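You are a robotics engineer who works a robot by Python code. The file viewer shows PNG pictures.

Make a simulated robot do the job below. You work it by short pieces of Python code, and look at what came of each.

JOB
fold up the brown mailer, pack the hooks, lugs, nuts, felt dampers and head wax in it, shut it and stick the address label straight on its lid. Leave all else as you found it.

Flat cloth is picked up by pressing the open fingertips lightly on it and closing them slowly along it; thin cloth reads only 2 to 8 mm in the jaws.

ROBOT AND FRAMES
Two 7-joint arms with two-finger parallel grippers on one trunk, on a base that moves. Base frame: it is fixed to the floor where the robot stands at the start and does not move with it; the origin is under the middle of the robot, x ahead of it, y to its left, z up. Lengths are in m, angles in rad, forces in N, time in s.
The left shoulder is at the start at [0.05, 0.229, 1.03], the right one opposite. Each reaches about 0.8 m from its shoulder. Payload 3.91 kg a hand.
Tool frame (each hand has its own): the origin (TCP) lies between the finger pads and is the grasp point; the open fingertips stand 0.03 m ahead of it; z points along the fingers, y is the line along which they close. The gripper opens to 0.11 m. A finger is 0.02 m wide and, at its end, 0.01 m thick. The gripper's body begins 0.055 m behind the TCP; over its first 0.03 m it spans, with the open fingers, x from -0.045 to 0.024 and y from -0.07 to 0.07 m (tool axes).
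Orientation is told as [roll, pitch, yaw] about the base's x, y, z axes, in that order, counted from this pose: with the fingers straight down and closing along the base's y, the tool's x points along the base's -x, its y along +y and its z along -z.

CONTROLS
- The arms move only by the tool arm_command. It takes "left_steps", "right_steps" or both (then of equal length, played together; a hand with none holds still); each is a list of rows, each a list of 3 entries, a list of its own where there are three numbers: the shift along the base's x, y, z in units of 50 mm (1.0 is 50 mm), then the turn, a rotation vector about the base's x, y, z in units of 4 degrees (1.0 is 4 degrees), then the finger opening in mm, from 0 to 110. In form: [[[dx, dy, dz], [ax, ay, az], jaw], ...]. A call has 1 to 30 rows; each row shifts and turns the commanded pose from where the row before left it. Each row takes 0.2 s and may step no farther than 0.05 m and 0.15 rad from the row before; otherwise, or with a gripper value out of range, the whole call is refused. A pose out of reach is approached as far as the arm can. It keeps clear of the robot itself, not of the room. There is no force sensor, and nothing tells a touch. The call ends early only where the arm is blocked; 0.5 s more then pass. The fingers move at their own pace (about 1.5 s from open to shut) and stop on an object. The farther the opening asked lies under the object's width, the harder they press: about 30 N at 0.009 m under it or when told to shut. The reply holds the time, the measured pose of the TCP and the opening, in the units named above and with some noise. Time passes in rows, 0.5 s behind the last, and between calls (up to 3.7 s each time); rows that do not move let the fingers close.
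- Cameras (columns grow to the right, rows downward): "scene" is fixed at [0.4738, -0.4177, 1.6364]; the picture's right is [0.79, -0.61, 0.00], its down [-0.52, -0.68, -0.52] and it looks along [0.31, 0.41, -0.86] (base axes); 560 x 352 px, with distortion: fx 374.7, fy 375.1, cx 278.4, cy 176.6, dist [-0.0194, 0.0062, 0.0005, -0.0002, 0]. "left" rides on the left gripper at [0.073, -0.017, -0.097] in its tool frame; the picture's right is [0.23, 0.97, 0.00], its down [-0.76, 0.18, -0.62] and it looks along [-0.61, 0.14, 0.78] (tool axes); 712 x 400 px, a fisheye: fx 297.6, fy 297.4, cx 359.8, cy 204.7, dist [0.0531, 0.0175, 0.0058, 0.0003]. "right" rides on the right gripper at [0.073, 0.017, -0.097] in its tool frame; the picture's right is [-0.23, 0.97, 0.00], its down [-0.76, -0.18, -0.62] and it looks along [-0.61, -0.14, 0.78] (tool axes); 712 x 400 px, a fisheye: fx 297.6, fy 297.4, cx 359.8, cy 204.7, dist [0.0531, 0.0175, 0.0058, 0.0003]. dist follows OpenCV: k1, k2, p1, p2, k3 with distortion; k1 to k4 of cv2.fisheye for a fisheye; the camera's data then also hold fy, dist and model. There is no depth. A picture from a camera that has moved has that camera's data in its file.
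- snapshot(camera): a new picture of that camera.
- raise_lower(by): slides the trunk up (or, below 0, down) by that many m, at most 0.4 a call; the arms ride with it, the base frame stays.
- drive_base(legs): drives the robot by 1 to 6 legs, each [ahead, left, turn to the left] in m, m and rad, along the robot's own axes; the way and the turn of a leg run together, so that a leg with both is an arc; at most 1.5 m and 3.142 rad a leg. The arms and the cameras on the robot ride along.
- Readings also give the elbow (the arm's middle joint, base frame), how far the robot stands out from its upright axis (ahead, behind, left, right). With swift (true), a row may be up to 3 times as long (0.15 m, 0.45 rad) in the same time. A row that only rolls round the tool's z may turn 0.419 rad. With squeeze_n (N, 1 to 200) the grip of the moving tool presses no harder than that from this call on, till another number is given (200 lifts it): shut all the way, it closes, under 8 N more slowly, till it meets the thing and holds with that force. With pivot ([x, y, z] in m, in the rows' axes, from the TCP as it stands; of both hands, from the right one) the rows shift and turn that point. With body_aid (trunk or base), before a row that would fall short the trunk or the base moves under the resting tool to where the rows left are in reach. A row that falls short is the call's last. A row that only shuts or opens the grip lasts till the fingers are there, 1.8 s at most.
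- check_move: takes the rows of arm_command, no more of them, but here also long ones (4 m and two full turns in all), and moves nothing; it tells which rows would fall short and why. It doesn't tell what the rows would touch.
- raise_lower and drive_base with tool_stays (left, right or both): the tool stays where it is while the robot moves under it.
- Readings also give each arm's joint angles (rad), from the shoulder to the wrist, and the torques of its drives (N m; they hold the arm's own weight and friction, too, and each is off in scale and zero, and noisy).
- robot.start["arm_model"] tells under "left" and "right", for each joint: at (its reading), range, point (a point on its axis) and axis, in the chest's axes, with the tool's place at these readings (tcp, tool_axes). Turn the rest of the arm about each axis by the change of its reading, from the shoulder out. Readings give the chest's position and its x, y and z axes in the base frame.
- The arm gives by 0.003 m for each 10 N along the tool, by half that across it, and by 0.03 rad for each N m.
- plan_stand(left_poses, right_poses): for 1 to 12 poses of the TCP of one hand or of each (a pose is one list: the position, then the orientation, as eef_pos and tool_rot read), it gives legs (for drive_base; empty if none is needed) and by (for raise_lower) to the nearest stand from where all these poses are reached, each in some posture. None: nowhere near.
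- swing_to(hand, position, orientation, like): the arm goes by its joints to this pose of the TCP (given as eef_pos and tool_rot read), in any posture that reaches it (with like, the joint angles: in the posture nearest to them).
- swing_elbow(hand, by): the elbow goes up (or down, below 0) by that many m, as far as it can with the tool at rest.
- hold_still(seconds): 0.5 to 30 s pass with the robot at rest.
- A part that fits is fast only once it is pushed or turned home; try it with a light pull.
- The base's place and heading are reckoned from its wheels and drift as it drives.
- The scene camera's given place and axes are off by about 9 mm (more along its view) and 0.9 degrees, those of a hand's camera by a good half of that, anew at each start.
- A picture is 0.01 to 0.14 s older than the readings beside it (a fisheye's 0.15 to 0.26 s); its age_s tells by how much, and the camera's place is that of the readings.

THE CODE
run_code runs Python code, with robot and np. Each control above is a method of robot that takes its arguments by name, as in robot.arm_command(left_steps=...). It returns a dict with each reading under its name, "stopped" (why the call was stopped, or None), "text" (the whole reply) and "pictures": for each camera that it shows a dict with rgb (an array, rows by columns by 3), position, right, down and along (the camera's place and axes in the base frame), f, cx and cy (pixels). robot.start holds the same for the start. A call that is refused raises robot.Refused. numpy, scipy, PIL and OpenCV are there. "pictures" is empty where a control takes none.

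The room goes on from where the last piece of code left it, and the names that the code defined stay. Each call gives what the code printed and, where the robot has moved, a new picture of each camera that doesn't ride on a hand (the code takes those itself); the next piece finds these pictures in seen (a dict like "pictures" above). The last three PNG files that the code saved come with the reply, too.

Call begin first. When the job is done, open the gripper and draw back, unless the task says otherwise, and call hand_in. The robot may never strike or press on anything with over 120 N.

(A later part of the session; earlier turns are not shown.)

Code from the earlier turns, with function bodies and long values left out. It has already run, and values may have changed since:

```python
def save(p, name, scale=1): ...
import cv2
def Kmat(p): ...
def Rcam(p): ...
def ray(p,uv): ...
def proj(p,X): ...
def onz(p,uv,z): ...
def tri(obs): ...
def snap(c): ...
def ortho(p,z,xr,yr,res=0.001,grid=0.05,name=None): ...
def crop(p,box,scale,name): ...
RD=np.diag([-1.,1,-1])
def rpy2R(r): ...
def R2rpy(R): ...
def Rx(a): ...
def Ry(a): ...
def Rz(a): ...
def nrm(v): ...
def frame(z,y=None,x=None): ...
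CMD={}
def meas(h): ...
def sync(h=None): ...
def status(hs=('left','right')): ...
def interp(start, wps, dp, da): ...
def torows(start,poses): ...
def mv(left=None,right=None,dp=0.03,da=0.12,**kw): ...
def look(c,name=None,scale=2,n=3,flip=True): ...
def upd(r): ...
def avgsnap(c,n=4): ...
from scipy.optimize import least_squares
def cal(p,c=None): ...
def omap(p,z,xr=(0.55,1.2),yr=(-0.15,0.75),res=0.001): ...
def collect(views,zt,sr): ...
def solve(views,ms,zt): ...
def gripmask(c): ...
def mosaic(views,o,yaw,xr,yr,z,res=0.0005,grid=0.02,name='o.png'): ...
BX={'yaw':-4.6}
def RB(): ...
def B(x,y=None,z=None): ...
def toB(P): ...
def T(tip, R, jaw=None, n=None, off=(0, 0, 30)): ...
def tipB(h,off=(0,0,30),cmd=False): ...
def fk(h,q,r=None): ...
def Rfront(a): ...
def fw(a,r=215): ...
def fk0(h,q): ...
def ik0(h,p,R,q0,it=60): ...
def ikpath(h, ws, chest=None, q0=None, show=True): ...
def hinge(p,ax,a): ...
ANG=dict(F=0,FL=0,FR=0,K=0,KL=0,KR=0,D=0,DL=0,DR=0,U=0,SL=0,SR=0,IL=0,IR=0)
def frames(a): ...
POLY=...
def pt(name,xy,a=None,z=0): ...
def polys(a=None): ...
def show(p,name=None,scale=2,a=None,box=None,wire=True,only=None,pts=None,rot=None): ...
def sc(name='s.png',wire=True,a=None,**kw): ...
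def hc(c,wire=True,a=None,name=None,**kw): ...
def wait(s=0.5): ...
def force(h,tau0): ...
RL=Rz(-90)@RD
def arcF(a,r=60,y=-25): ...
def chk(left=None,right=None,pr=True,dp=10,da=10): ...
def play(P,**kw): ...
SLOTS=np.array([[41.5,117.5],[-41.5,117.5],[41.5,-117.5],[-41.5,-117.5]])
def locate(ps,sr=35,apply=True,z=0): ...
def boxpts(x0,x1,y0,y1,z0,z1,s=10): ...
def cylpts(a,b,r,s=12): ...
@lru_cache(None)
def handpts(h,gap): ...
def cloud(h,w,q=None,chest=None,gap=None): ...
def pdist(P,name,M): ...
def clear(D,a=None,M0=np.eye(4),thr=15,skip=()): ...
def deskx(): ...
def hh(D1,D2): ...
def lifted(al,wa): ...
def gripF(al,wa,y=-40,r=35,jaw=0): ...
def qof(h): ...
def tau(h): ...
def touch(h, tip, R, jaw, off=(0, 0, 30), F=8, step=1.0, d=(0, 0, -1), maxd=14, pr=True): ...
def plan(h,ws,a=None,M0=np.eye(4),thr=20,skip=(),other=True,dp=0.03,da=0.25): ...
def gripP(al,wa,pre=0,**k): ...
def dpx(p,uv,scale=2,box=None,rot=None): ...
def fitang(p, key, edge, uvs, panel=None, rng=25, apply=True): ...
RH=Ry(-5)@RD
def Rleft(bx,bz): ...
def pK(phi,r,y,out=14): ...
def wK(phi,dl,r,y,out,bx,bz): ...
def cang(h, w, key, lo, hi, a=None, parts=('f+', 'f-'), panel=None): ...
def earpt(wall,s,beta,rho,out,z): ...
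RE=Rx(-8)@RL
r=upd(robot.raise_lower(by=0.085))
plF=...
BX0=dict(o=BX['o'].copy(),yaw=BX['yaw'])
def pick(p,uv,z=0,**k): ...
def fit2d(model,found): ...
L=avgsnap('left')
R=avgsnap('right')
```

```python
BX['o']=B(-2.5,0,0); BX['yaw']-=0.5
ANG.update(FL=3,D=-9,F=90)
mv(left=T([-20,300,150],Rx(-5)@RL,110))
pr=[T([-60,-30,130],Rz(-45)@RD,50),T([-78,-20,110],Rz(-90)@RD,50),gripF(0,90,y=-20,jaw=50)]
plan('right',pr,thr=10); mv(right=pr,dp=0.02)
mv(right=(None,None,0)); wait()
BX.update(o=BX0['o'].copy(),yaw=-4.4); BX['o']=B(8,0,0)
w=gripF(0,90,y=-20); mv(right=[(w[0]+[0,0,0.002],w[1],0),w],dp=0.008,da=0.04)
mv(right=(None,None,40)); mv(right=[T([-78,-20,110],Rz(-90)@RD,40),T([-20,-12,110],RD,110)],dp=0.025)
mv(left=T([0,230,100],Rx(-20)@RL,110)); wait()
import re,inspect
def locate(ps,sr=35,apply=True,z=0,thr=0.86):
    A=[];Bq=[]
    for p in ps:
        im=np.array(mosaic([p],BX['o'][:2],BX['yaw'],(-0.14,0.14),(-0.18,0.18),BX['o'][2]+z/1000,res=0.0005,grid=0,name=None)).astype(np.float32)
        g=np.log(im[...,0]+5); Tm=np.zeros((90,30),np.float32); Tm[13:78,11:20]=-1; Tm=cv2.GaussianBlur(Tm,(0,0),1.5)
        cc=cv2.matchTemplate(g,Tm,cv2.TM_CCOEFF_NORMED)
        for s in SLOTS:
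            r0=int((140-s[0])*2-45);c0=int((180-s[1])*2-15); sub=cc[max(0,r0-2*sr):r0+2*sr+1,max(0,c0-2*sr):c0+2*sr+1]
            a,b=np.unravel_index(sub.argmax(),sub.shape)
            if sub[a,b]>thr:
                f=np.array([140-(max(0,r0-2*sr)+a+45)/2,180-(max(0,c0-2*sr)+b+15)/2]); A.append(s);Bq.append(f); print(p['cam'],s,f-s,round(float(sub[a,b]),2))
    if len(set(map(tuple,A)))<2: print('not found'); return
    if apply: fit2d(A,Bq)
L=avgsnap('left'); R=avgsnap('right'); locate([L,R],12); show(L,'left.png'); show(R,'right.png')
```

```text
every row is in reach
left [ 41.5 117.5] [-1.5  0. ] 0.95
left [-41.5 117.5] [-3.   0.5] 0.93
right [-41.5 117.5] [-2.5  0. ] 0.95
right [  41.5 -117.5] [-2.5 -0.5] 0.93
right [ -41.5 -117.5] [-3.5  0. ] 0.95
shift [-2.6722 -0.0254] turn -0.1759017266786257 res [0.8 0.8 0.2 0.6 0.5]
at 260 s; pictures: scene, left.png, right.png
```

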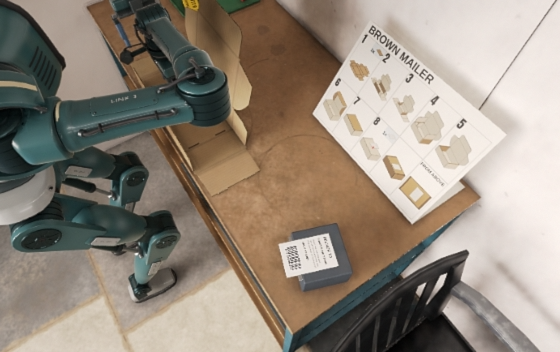

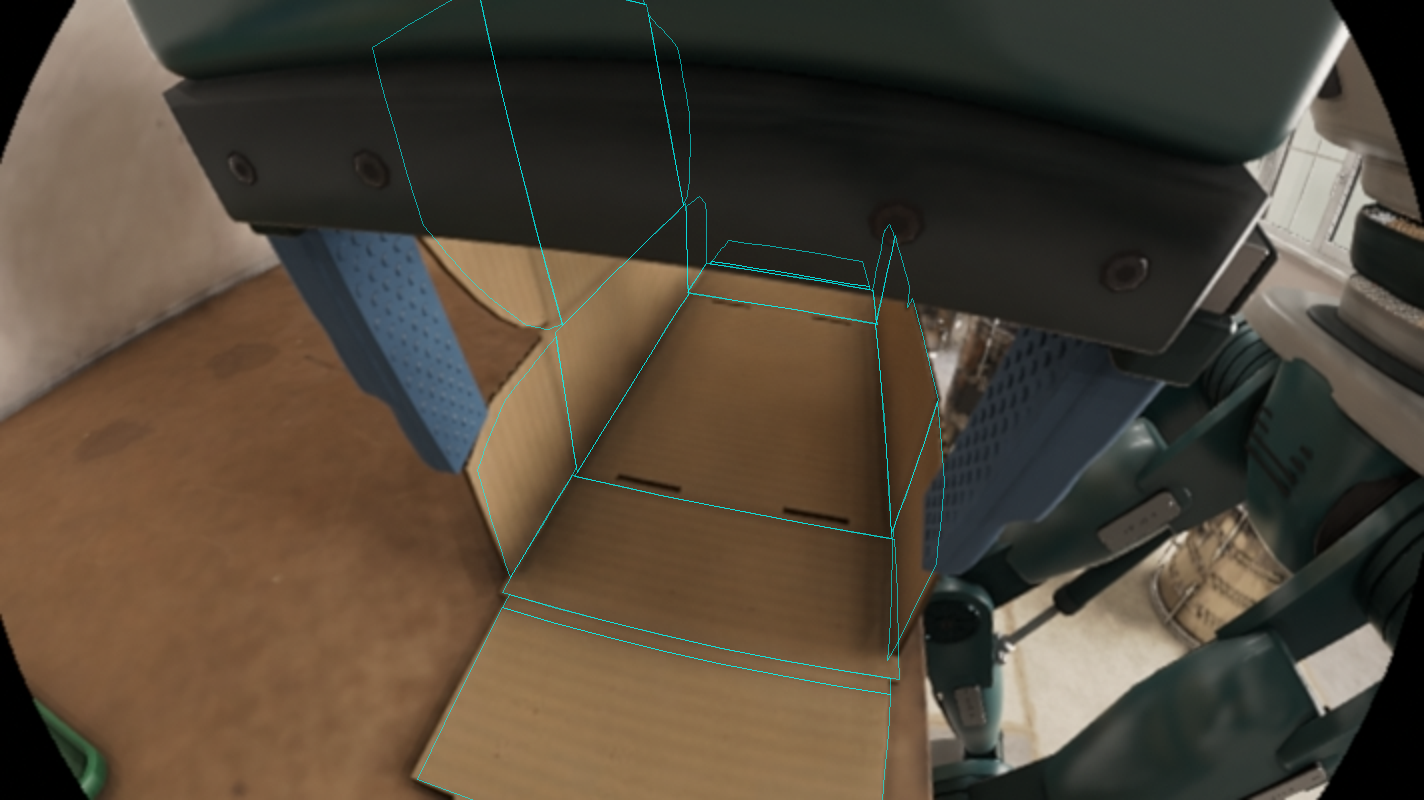

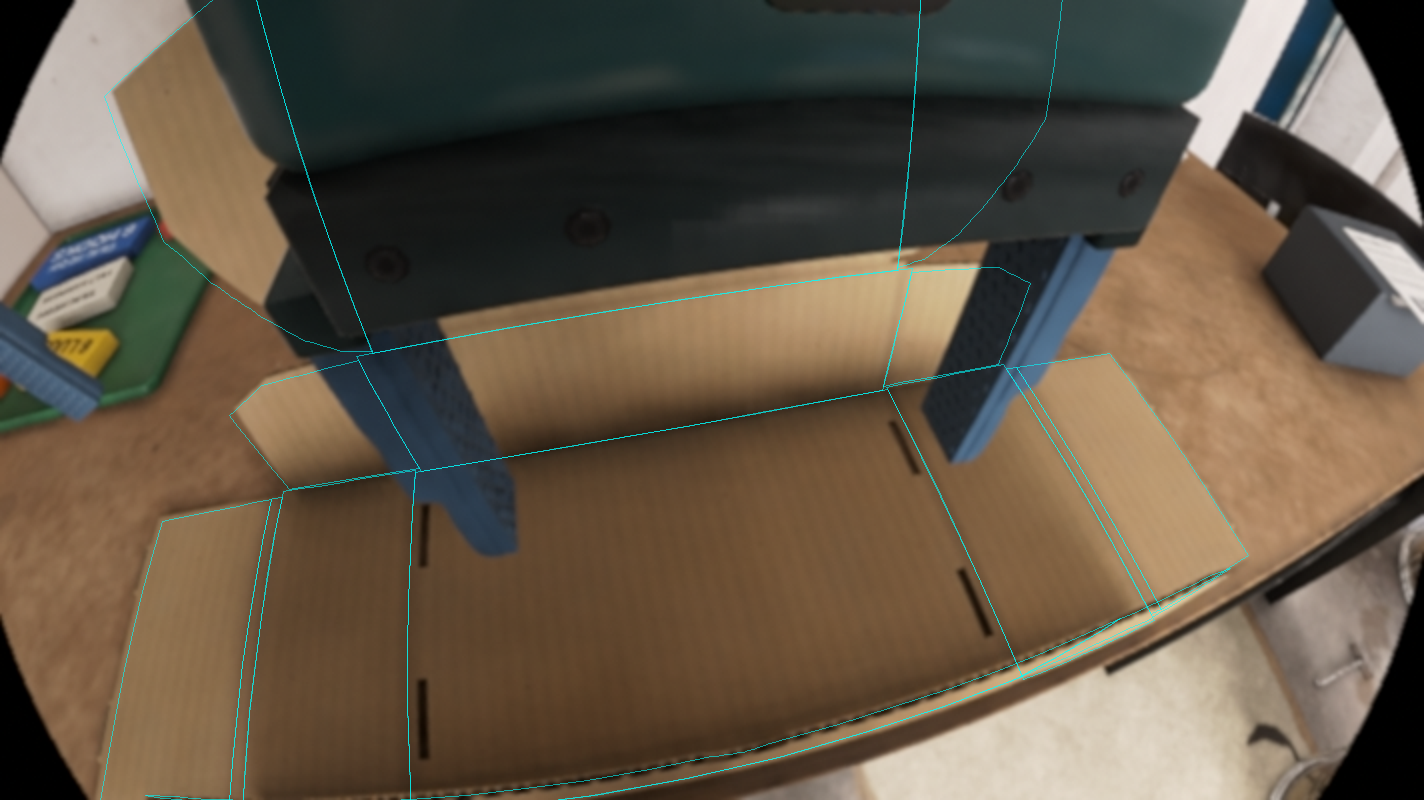

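```python
ANG.update(K=82,D=-7,FL=2)
def hold(h,x,y,R=RD,jaw=110,depth=10.5):
    mv(**{h:T([x,y,15],R,jaw)},dp=0.025); t0=tau(h); mv(**{h:T([x,y,-depth],R,jaw)},dp=0.007); print('hold',force(h,t0).round(1),tipB(h).round(1))
hold('right',0,-12)
def RElean(l): return Rx(-l)@RL
def earF(b,l,rho=52,out=15,z=27): return T(earpt('F',1,b,rho,out,z),RElean(l),0)
plF=[T([-60,200,130],RElean(15),0),T([-108,172,100],RElean(15),0),T([-108,172,27],RElean(15),0)]+[earF(b,l,out=o) for b,l,o in ((0,15,17),(20,15,18),(40,18,18),(60,22,16),(80,26,13),(100,30,12),(118,33,13),(134,35,14))]
print([cang('left',w,'FL',-20,170) for w in plF[2:]])
if plan('left',plF,dict(ANG,FL=0),thr=8,skip=(('f+','FL'),('f-','FL'))):
    mv(left=plF[:3],dp=0.025); mv(left=plF[3:7],dp=0.008)
    ANG['FL']=60; L=hc('left'); R=hc('right')
```

```text
hold [  4.6   6.6 -21.3] [-0.4 -9.8 -1.4]
[np.float64(-8.0), np.float64(3.0), np.float64(22.0), np.float64(40.0), np.float64(60.5), np.float64(81.0), np.float64(102.5), np.float64(121.0), np.float64(136.5)]
5 [-108.  172.  100.] ik 0.000 mg 0.06 {} 
16 [-32.  95.  27.] ik 0.000 mg 0.49 {} (29, 'f+', 'f+')
every row is in reach
at 267 s; pictures: scene, left.png, right.png
```

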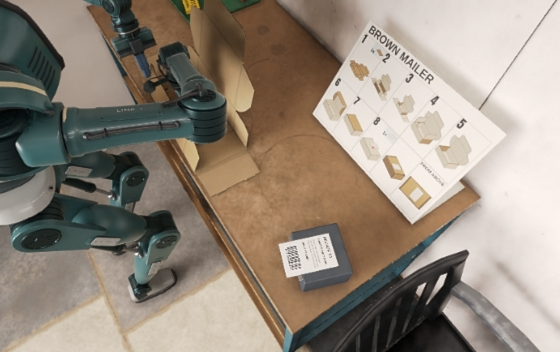

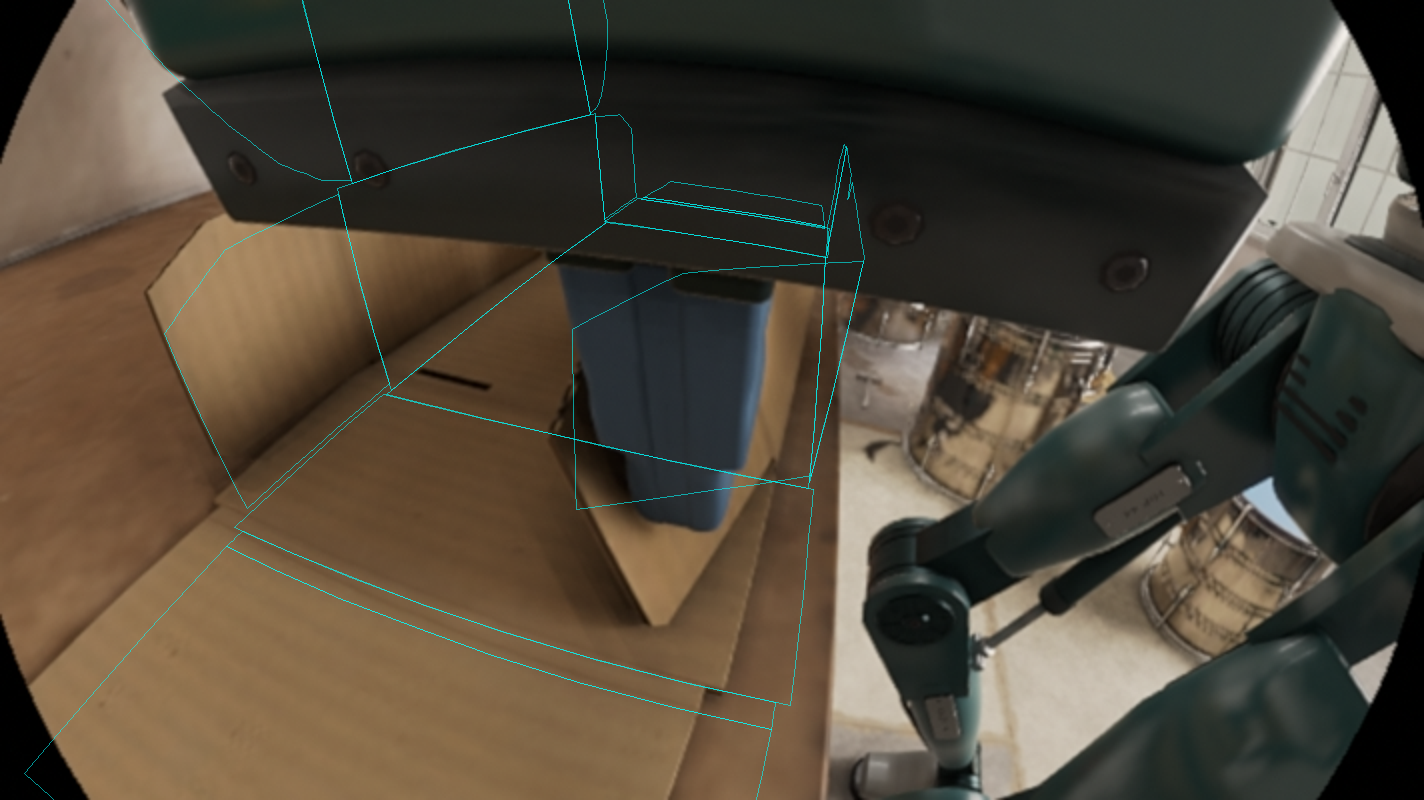

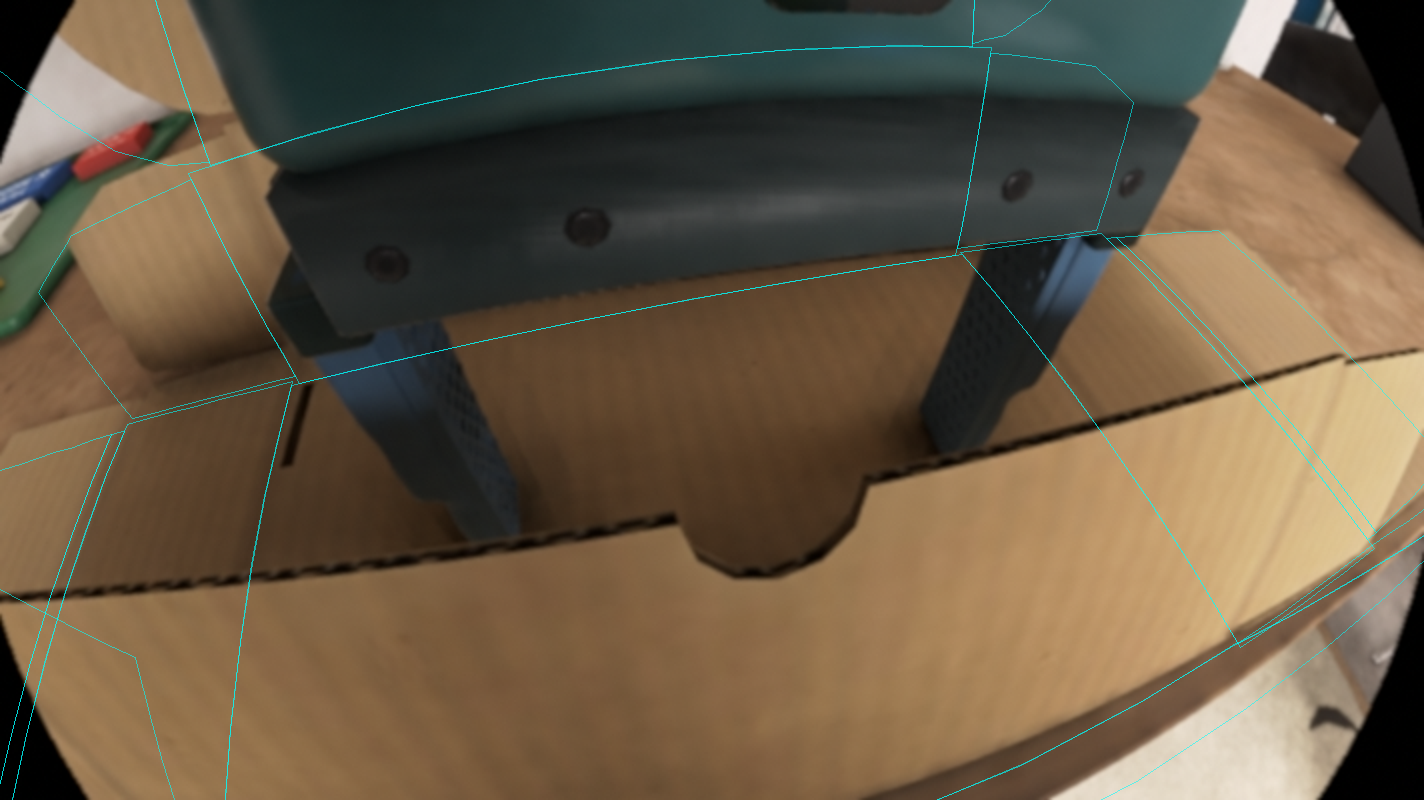

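```python
def fitpts(obs,keys=(),pose=True,apply=True):
    # obs: (picture, panel, flat xy, shown pixel[, z])
    o0=BX['o'].copy();y0=BX['yaw']; Q={id(o[0]):cal(o[0]) for o in obs}
    def res(x):
        a=dict(ANG); a.update({k:x[3+i] for i,k in enumerate(keys)}); M=frames(a); out=[]
        for o in obs:
            P=(M[o[1]]@np.array([o[2][0],o[2][1],o[4] if len(o)>4 else -1.0,1]))[:3]
            W=o0+Rz(y0)@(np.array([x[0],x[1],0])+Rz(x[2])@P)/1000
            out.append(proj(Q[id(o[0])],W)-dpx(o[0],o[3]))
        return np.r_[np.ravel(out),x[:3]*(0.01 if pose else 100)]
    s=least_squares(res,np.r_[0,0,0,[ANG[k] for k in keys]].astype(float),loss='soft_l1'); x=s.x
    print('pose',x[:3].round(1),{k:round(float(x[3+i]),1) for i,k in enumerate(keys)},'px',np.linalg.norm(s.fun[:-3].reshape(-1,2),axis=1).round(1))
    if apply:
        BX['o']=B(x[0],x[1],0);BX['yaw']+=x[2]; ANG.update({k:float(x[3+i]) for i,k in enumerate(keys)})
BX0=dict(o=BX['o'].copy(),yaw=BX['yaw']); ANG.update(F=105,FL=20)
fitpts([(L,'floor',(57.5,117.5),(418,369)),(L,'floor',(25.5,117.5),(490,387)),(L,'SL',(-80.5,202),(722,690)),(L,'SL',(80.5,202),(216,500)),(L,'FL',(-82,196),(655,625)),(L,'FL',(-139,196),(549,430)),
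(R,'F',(-156,9),(678,517)),(R,'F',(-156,-9),(868,481)),(R,'F',(-156,-120.7),(1343,355)),(R,'floor',(57.5,117.5),(308,387)),(R,'floor',(25.5,117.5),(287,465))],['F','FL'])
print(pt('FL',(-82,196),z=-1.5))
show(L,'left.png'); show(R,'right.png'); status()
```

```text
pose [13.8 -5.7 -0.9] {'F': 111.1, 'FL': 16.9} px [ 6.6  6.1  7.6  0.4  8.5  8.7 19.   1.4  9.   7.1  8.9]
[-58.84   193.1841  -4.5796]
left pos [0.6707 0.4938 0.8203] rpy [ -1.4 -20.4 -94.2] gap 0.0 err mm [-3.5  8.   1.5] rerr [ 1.7  1.2 -0.1] 
    q [0.707, 1.037, -1.124, 2.117, 1.281, -1.223, -0.614] tau [13.07, -3.95, 9.62, 4.28, -0.31, 5.13, 0.06] elb [0.5247, 0.8152, 1.0241]
right pos [0.706  0.2989 0.7958] rpy [ 1.1 -1.  -6.1] gap 108.6 err mm [ 4.6 -0.3 12.3] rerr [ 1.1 -1.1 -1.5] 
    q [1.346, 0.288, -1.852, 1.693, -1.854, 1.244, -1.634] tau [0.08, -8.06, -0.64, 5.73, 1.05, -1.47, -0.85] elb [0.6374, 0.0175, 1.0816]
t 267.4 stopped None chest [0.3159, 0.3434, 1.1527]
at 267 s; pictures: left.png, right.png
```

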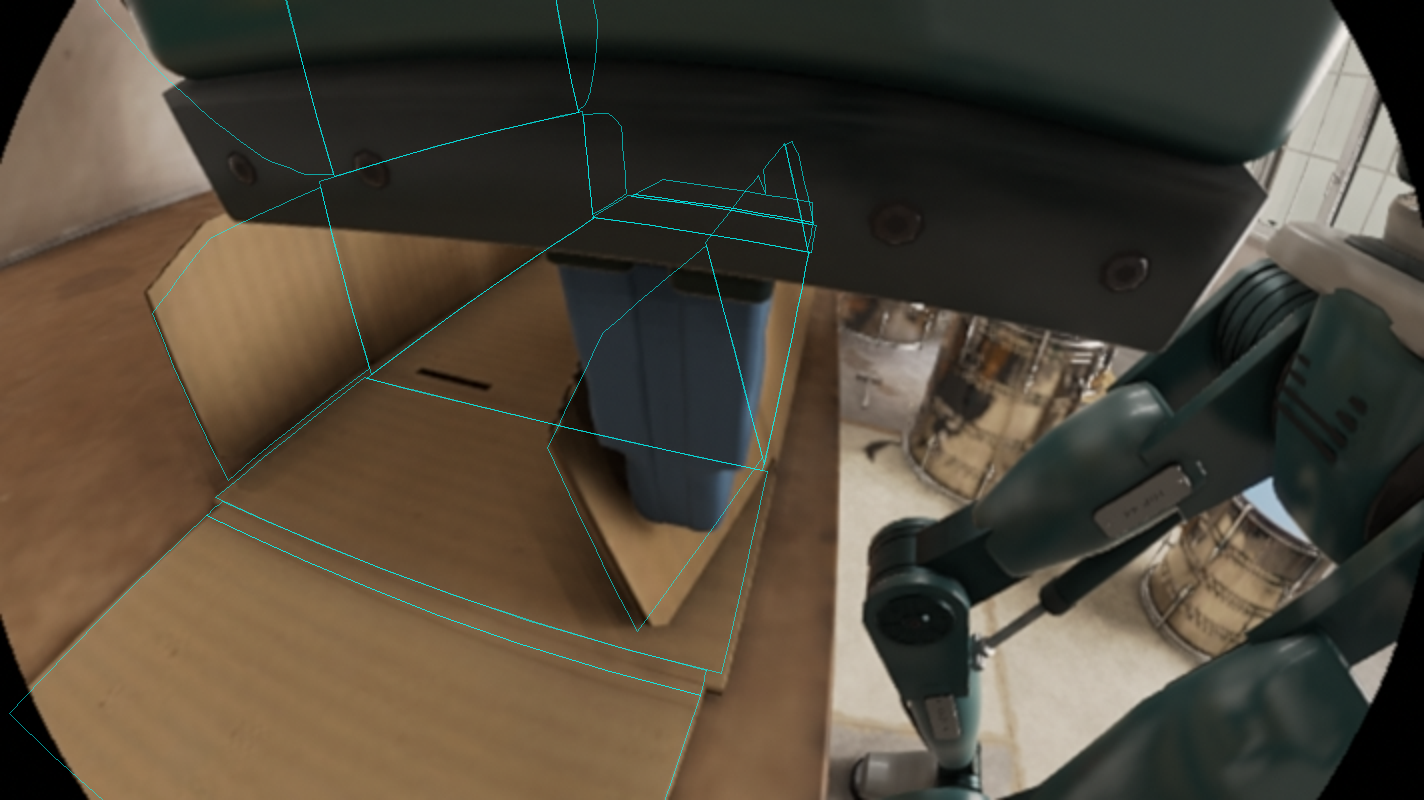

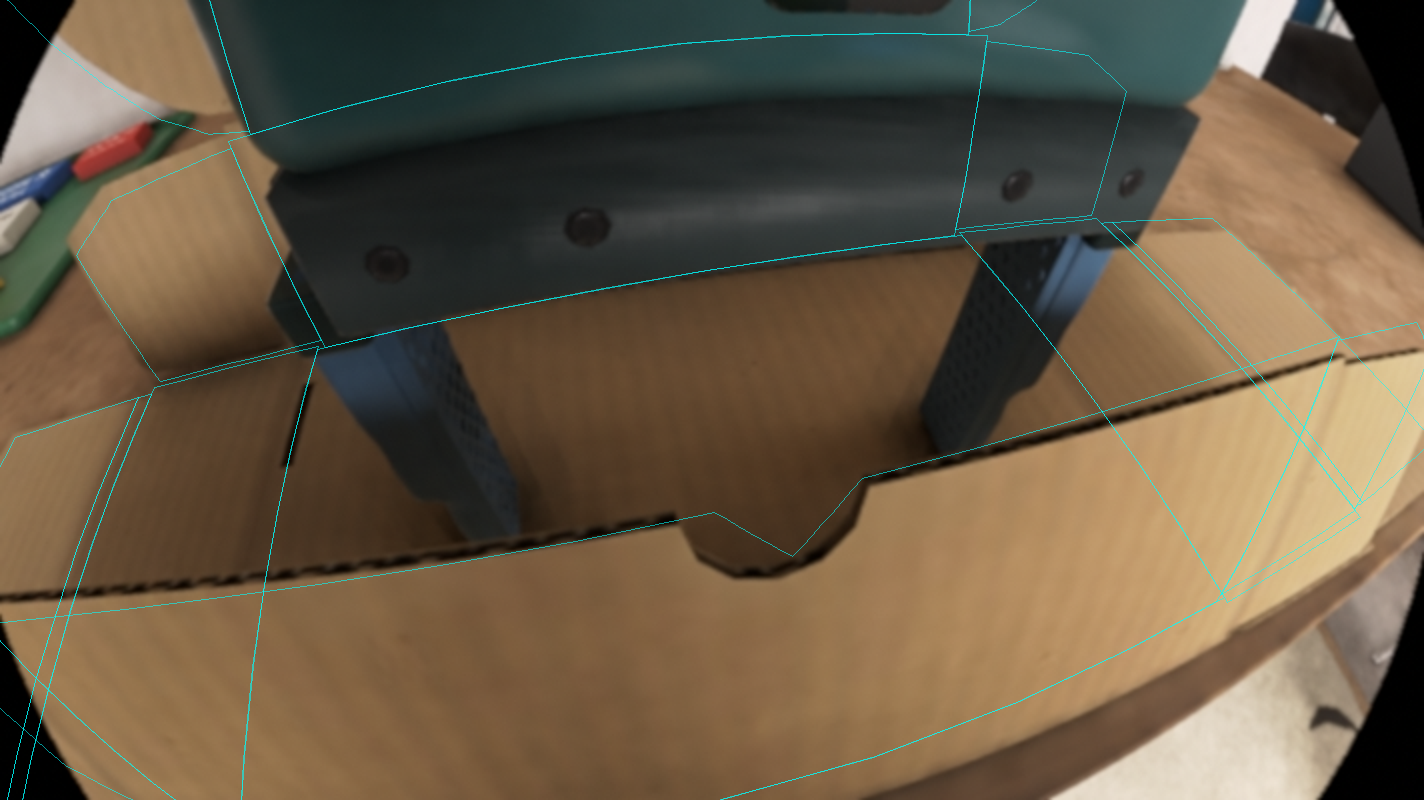

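```python
BX.update(BX0); 
def mvn(**k):
    try: mv(**k)
    except RuntimeError: pass
mv(left=[plF[5],plF[4],plF[3],plF[2]],dp=0.015)
mv(left=[plF[1]],dp=0.02)
mv(right=T([0,-12,15],RD,110),dp=0.012); mv(right=T([-10,-12,110],RD,110),left=T([0,230,110],Rx(-20)@RL,110),dp=0.025); wait()
BX['o']=B(12,-3,0); ANG.update(F=90,FL=3)
L=avgsnap('left'); R=avgsnap('right'); locate([L,R],12); show(L,'left.png'); show(R,'right.png'); status()
```

```text
left [ 41.5 117.5] [-2.   0.5] 0.93
left [-41.5 117.5] [-3.5  3.5] 0.93
right [-41.5 117.5] [-4.  2.] 0.92
right [  41.5 -117.5] [-11.   0.] 0.92
right [ -41.5 -117.5] [-11.5   3. ] 0.91
shift [-7.2028  1.5317] turn -1.9460179975776177 res [1.3 0.7 1.2 0.3 0.3]
left pos [0.7229 0.551  0.9042] rpy [  0.2 -20.2 -94.7] gap 110.0 err mm [1.4 0.3 2. ] rerr [-0.2 -0.2  0. ] 
    q [0.885, 1.162, -0.995, 2.049, 1.557, -1.374, -0.784] tau [8.81, 3.4, 6.02, 1.71, 0.31, 0.21, 0.02] elb [0.5229, 0.8389, 1.0714]
right pos [0.6909 0.3013 0.9028] rpy [-0.2 -0.1 -4.6] gap 109.8 err mm [-0.5  1.3 -1.2] rerr [-0.2 -0.1 -0. ] 
    q [1.532, 0.323, -1.714, 1.869, -1.653, 1.435, -1.59] tau [8.01, -0.42, 7.34, 0.22, 0.03, 0.07, -0.05] elb [0.6407, 0.004, 1.1348]
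t 274.5 stopped None chest [0.3184, 0.3441, 1.1497]
at 275 s; pictures: scene, left.png, right.png
```

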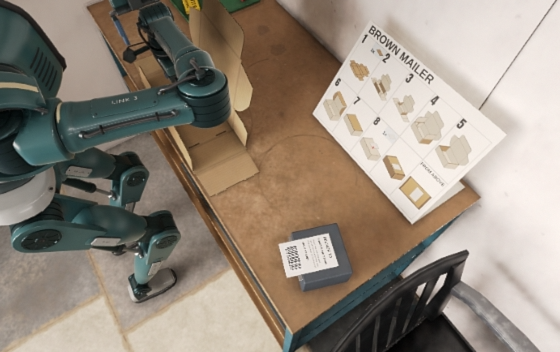

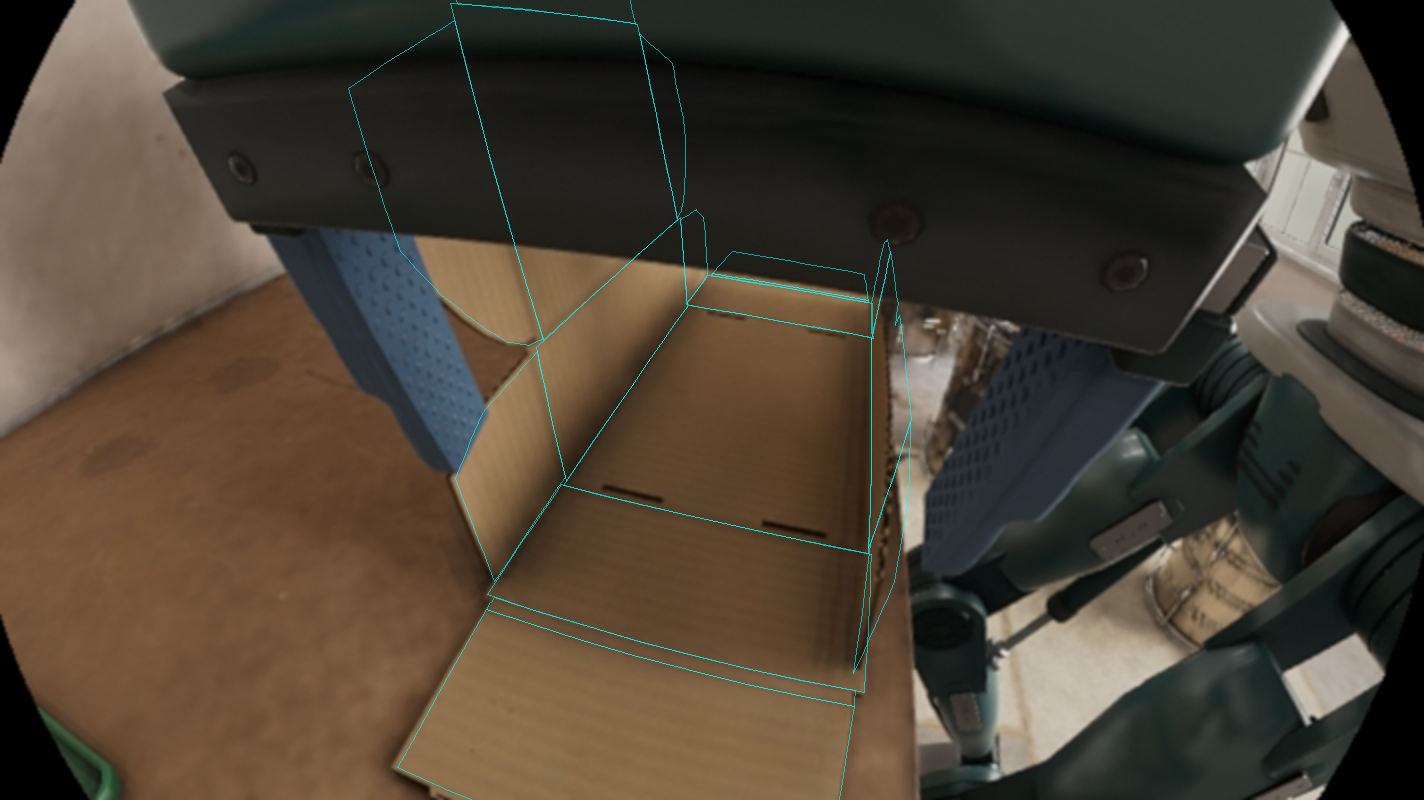

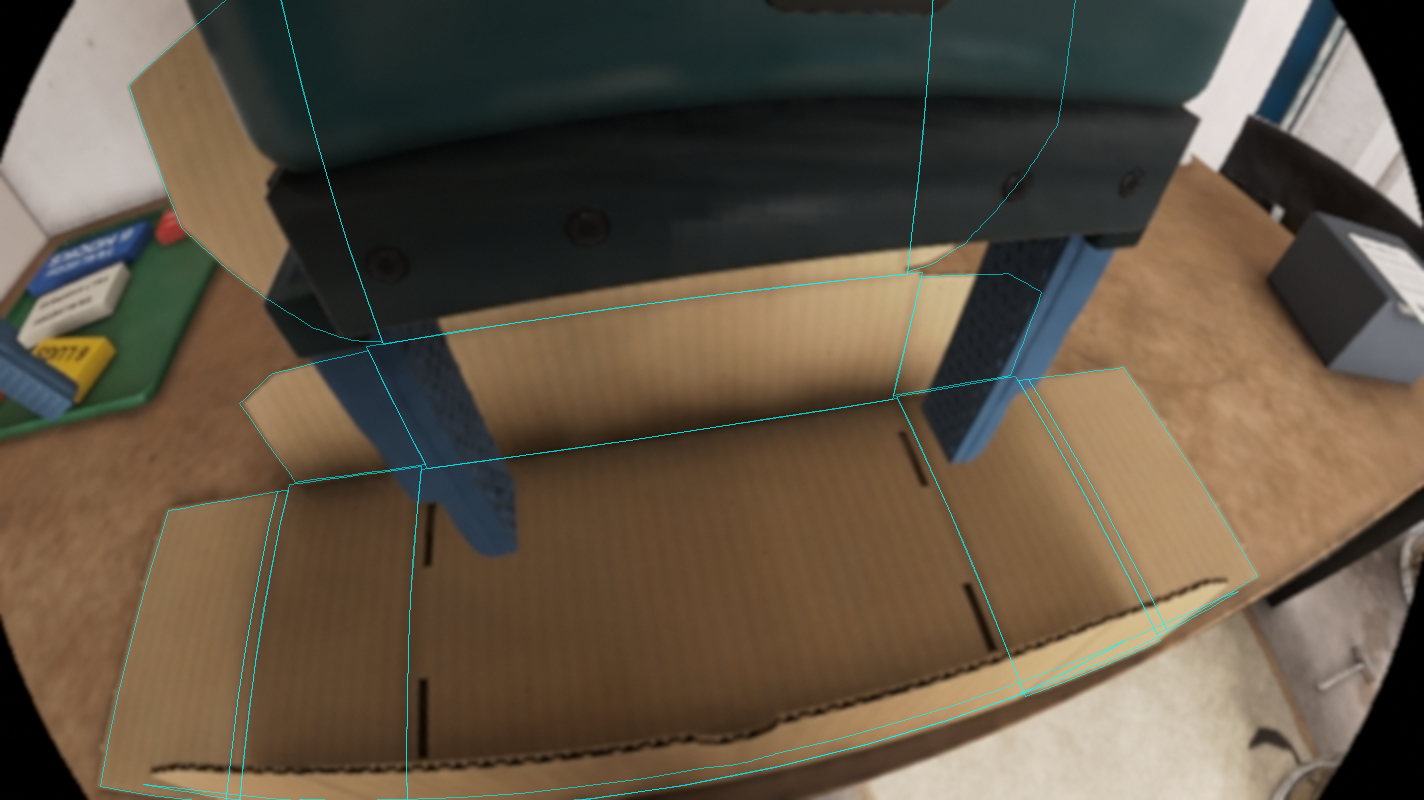

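```python
HZ=-1.5
def frames(a):
    M={'floor':np.eye(4)}
    M['F']=hinge([-78.5,0,HZ],[0,1,0],a['F']); M['K']=hinge([78.5,0,HZ],[0,-1,0],a['K'])
    M['D']=M['K']@hinge([157,0,HZ],[0,-1,0],a['D']); M['U']=M['D']@hinge([311.5,0,HZ],[0,-1,0],a['U'])
    for s,n in ((1,'L'),(-1,'R')):
        M['F'+n]=M['F']@hinge([0,s*120.7,HZ],[s,0,0],a['F'+n]); M['K'+n]=M['K']@hinge([0,s*120.7,HZ],[s,0,0],a['K'+n])
        M['D'+n]=M['D']@hinge([0,s*113,HZ],[s,0,0],a['D'+n]); M['S'+n]=hinge([0,s*124.5,HZ],[s,0,0],a['S'+n])
        M['T'+n]=M['S'+n]@hinge([0,s*202,HZ],[s,0,0],a['I'+n]/2); M['I'+n]=M['T'+n]@hinge([0,s*209,HZ],[s,0,0],a['I'+n]/2)
    return M
def polys(a=None):
    M=frames(a or ANG); return {k:(np.c_[np.array(v),np.full(len(v),HZ),np.ones(len(v))]@M[k].T)[:,:3] for k,v in POLY.items()}
ANG['F']=96; fitang(R,'F',[(-156,-120),(-156,120)],[(400,768),(600,748),(900,690),(1050,640)])
def gripEarF(s,beta,F=86,jaw=0,rho=50,r=28,up=0):
    n='FL' if s>0 else 'FR'; a=dict(ANG,F=F); a[n]=beta; M=frames(a)[n]
    tip=(M@np.array([-79-r-up,s*(120.7+rho),HZ,1]))[:3]
    return T(tip,frame(M[:3,0],x=-s*M[:3,1]),jaw)
hold('right',10,-70,jaw=70,depth=5.5)
pl=[T([-30,220,140],Rx(-10)@RD,50),T([-60,185,125],Rz(80)@RD,40),gripEarF(1,0,90,40,up=70),gripEarF(1,0,90,40)]
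plan('left',pl,thr=8)
q=ikpath('left',pl,q0=qof('left'))[-1][0]
for b in (0,45,90,120,140):
    w=gripEarF(1,b); q,e,mg,P=ikpath('left',[w],q0=q,show=False)[0]; D=cloud('left',w,q); print(b,q.round(2),round(mg,2),clear(D,dict(ANG,F=86,FL=b),thr=10,skip=(('f+','FL'),('f-','FL'))),hh(D,cloud('right',CMD['right'],qof('right'))))
chk(left=pl+[gripEarF(1,b) for b in (0,45,90,140)])
```

```text
F 96.0 err px 1.1
hold [  0.4   4.5 -12.4] [  9.2 -69.1  -0.2]
every row is in reach
l [ 1.31  1.12 -1.37  2.16  1.55 -1.45  0.98] err 0.0000 mg 0.36 elb [-213.  497.  350.] wr [-30. 258. 357.]
l [ 1.45  0.94 -1.59  2.26  1.44 -1.52  2.68] err 0.0000 mg 0.25 elb [-163.  467.  362.] wr [-60. 185. 345.]
l [ 1.14  0.9  -1.37  2.3   1.28 -1.64  2.9 ] err 0.0000 mg 0.10 elb [-168.  457.  302.] wr [-78. 171. 317.]
l [ 0.65  0.81 -1.07  2.21  0.96 -1.73  2.73] err 0.0000 mg 0.27 elb [-213.  437.  211.] wr [-78. 171. 247.]
0 [ 0.5   0.77 -0.94  2.27  0.82 -1.78  2.68] 0.22 {} (83, 'cam', 'body')
45 [ 1.06  0.81 -1.5   2.14  1.05 -1.49  2.09] 0.37 {} (89, 'body', 'body')
90 [ 1.24  0.68 -1.67  2.06  1.12 -1.41  1.4 ] 0.45 {} (51, 'body', 'body')
120 [ 1.27  0.6  -1.72  2.05  1.13 -1.41  0.95] 0.46 {} (25, 'body', 'body')
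140 [ 1.27  0.56 -1.74  2.07  1.12 -1.41  0.66] 0.45 {} (38, 'body', 'cam')
every row is in reach
at 277 s; pictures: scene
```

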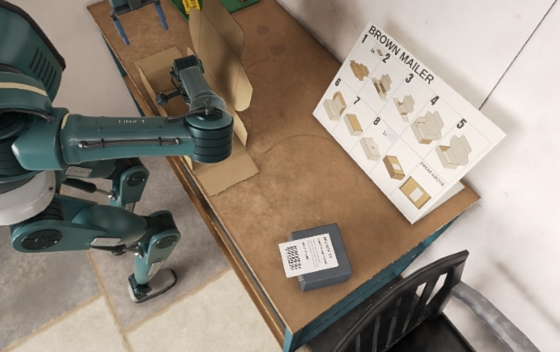

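```python
mv(left=pl,dp=0.025)
mv(left=(None,None,0),squeeze_n=20)
mv(left=gripEarF(1,0,86),da=0.04); tl0=tau('left')
mv(left=[gripEarF(1,b) for b in (10,20,30,40,50,60)],da=0.1); print(force('left',tl0)); status(['left'])
ANG.update(F=86,FL=60); L=hc('left'); R=hc('right')
```

```text
[ 2.0725 -2.3435  2.2425]
left pos [0.6848 0.4586 0.8265] rpy [-1.9 -3.  23.7] gap 2.5 err mm [0.4 0.  2.6] rerr [-0.1  0.4  0.1] 
    q [0.934, 0.759, -1.344, 2.105, 1.011, -1.583, 1.777] tau [10.41, 1.02, 4.94, 2.31, -0.71, 0.25, 0.03] elb [0.5931, 0.7491, 1.0157]
t 289.4 stopped None chest [0.3176, 0.3456, 1.1542]
at 289 s; pictures: scene, left.png, right.png
```

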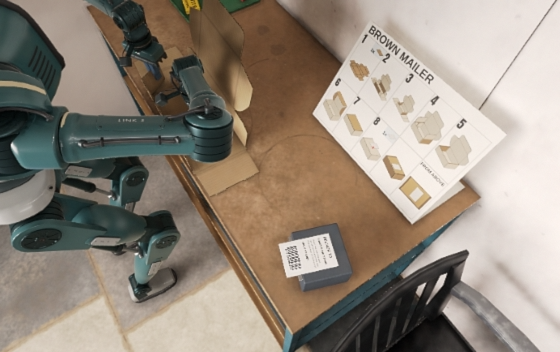

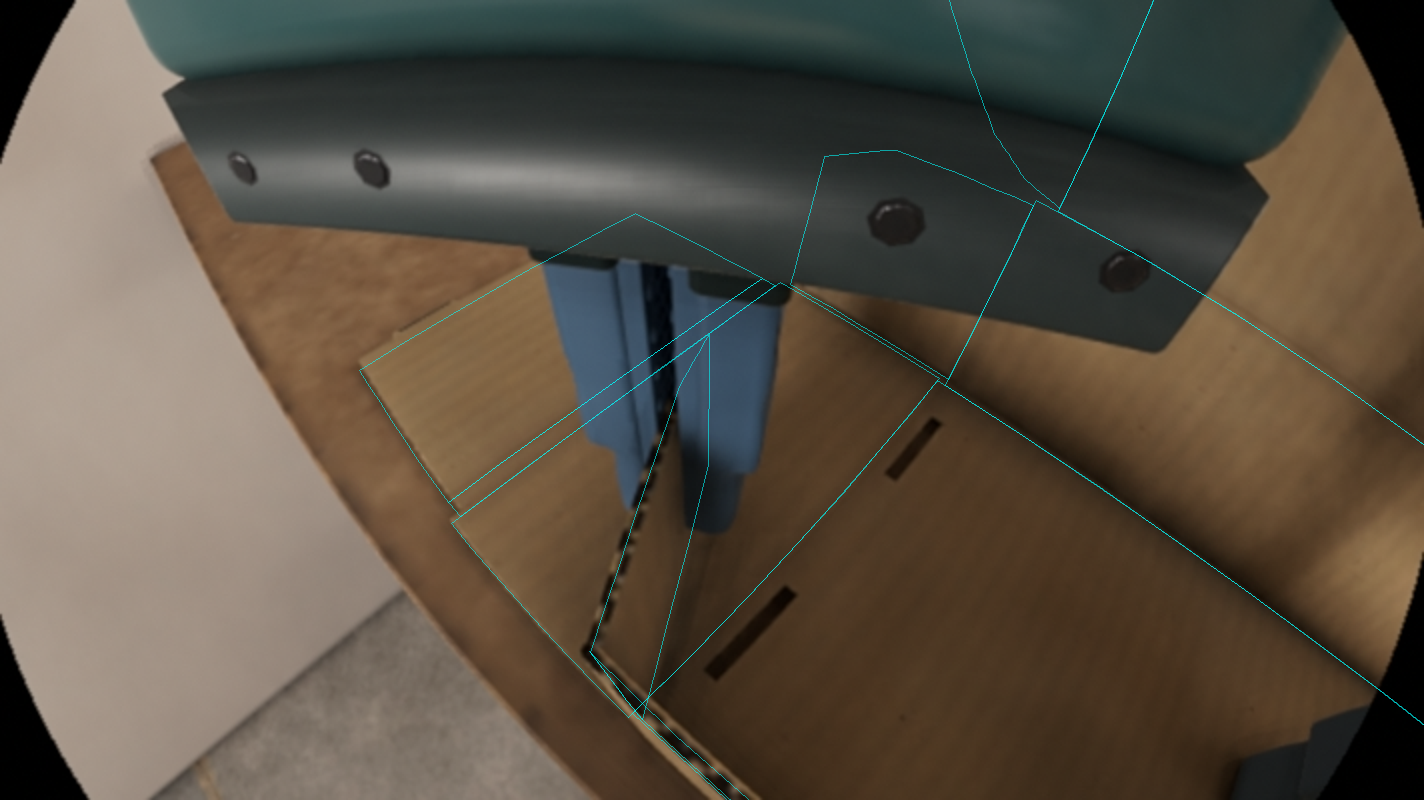

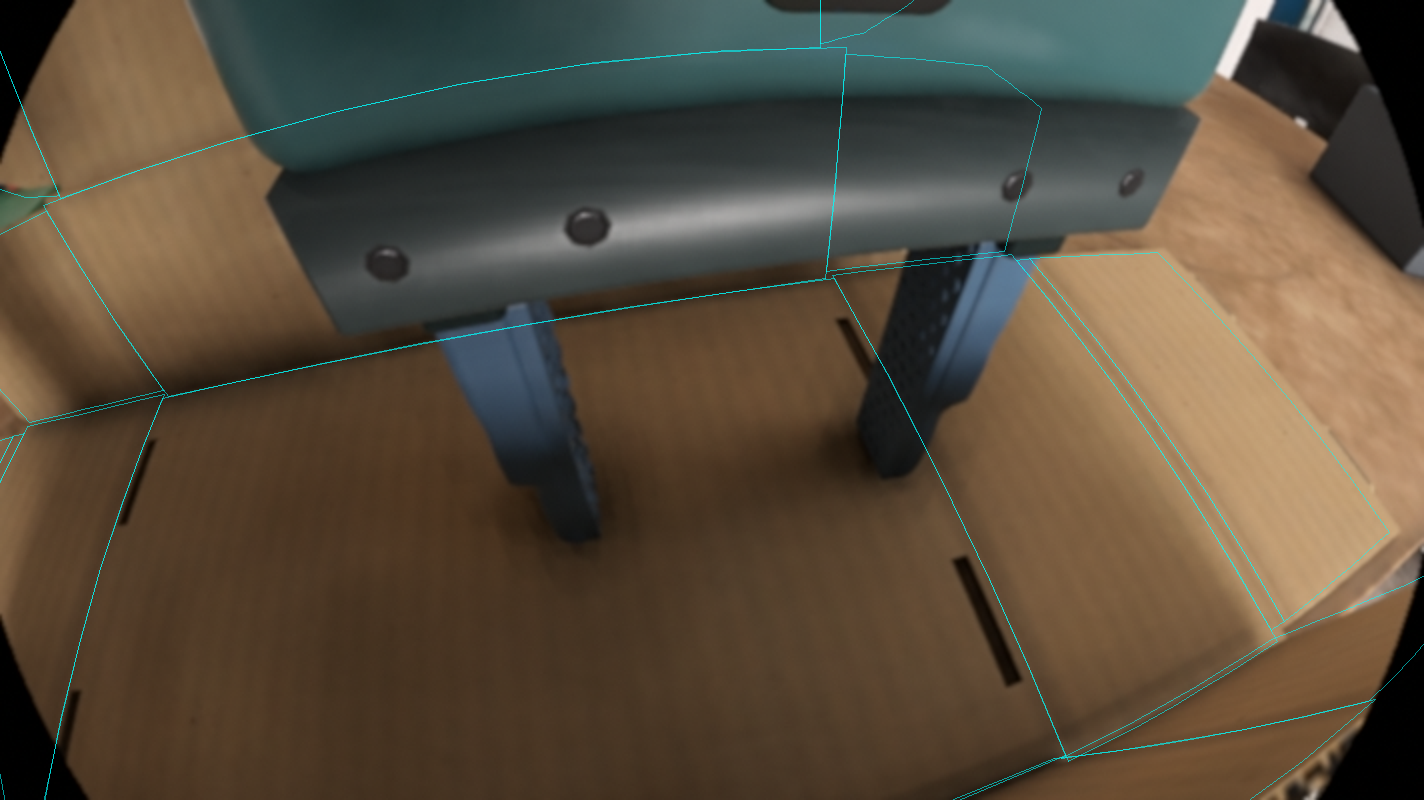

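```python
mv(left=[gripEarF(1,b) for b in (72,84,96,108,118,127,135)],da=0.11); wait(0.7)
mv(left=[gripEarF(1,b,88) for b in (122,108,96)],da=0.11)
mv(left=(None,None,36)); wait(0.5)
ANG.update(F=90,FL=93); L=hc('left')
```

```text
at 297 s; pictures: scene, left.png
```

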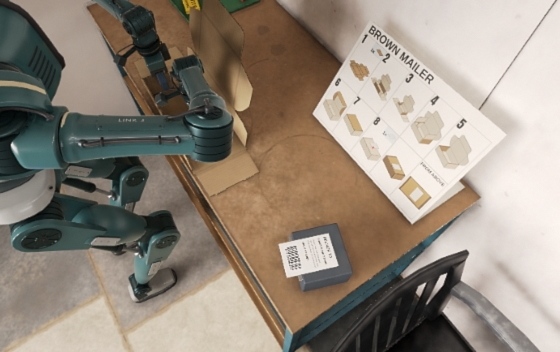

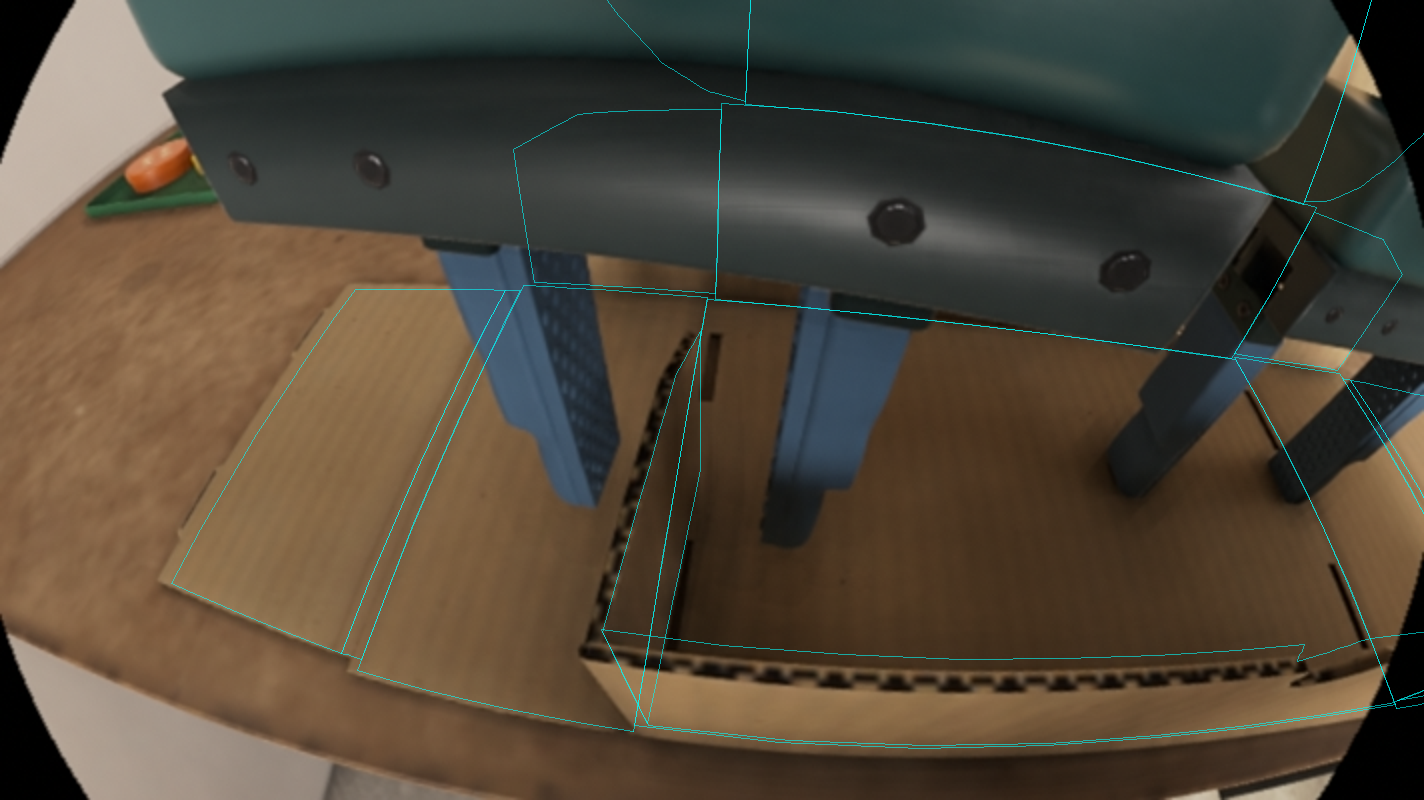

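```python
ANG.update(F=88,FL=92)
mv(left=gripEarF(1,94,88,36,up=75),dp=0.02)
mv(left=[T([-10,200,130],Rx(-10)@Rz(-45)@RD,60),T([0,230,110],Rx(-20)@RL,110)]); wait()
L=avgsnap('left'); R=avgsnap('right'); locate([L,R],8); show(L,'left.png')
def Rside(s,bx,bz):
    b=np.array([bx,s*np.sqrt(1-bx*bx-bz*bz),bz]); return frame(-b,x=[0,0,-1])
def earK(s,b,bx,bz,rho=55,out=15,z=17):
    n='KL' if s>0 else 'KR'; a=dict(ANG); a[n]=b; P=pt(n,(79+z,s*(120.7+rho)),a,HZ-out); P[2]=z
    return T(P,Rside(s,bx,bz),0)
specK=[(-14,0.15,0.68,58,17,16),(0,0.15,0.68,58,15,16),(20,0.1,0.68,58,14,17),(40,0.0,0.68,56,14,18),(60,-0.08,0.7,54,14,19),(80,-0.15,0.72,50,12,20),(100,-0.2,0.74,47,11,21),(118,-0.22,0.76,47,13,22),(134,-0.22,0.76,48,14,23)]
q=qof('left')
for sp in specK:
    w=earK(1,*sp); q,e,mg,P=ikpath('left',[w],q0=q,show=False)[0]; D=cloud('left',w,q); ca=cang('left',w,'KL',-30,170)
    print(sp[0],ca,round(e,4),round(mg,2),clear(D,dict(ANG,KL=sp[0]),thr=12,skip=(('f+','KL'),('f-','KL'))),hh(D,cloud('right',CMD['right'],qof('right'))))
```

```text
left [ 41.5 117.5] [1. 3.] 0.96
right [ 41.5 117.5] [0.  0.5] 0.96
right [ -41.5 -117.5] [-2.  -0.5] 0.97
shift [-0.5828  1.089 ] turn -0.36532825995325696 res [2.3 0.4 2. ]
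-14 -9.0 0.0 0.59 {'f+:desk': 11, 'f-:desk': 11} (183, 'f-', 'body')
0 3.5 0.0 0.6 {'f+:desk': 11, 'f-:desk': 11} (185, 'f+', 'body')
20 21.0 0.0 0.67 {'f+:SL': 11, 'f-:SL': 11} (183, 'f+', 'body')
40 40.5 0.0 0.8 {} (175, 'f+', 'body')
60 59.5 0.0 0.86 {} (161, 'f-', 'body')
80 80.5 0.0 0.74 {} (142, 'f-', 'body')
100 99.5 0.0 0.67 {'body:DL': 6} (125, 'f-', 'body')
118 115.0 0.0 0.63 {'body:DL': 6} (110, 'body', 'body')
134 132.5 0.0 0.64 {'body:DL': 3} (97, 'body', 'body')
at 302 s; pictures: scene, left.png
```

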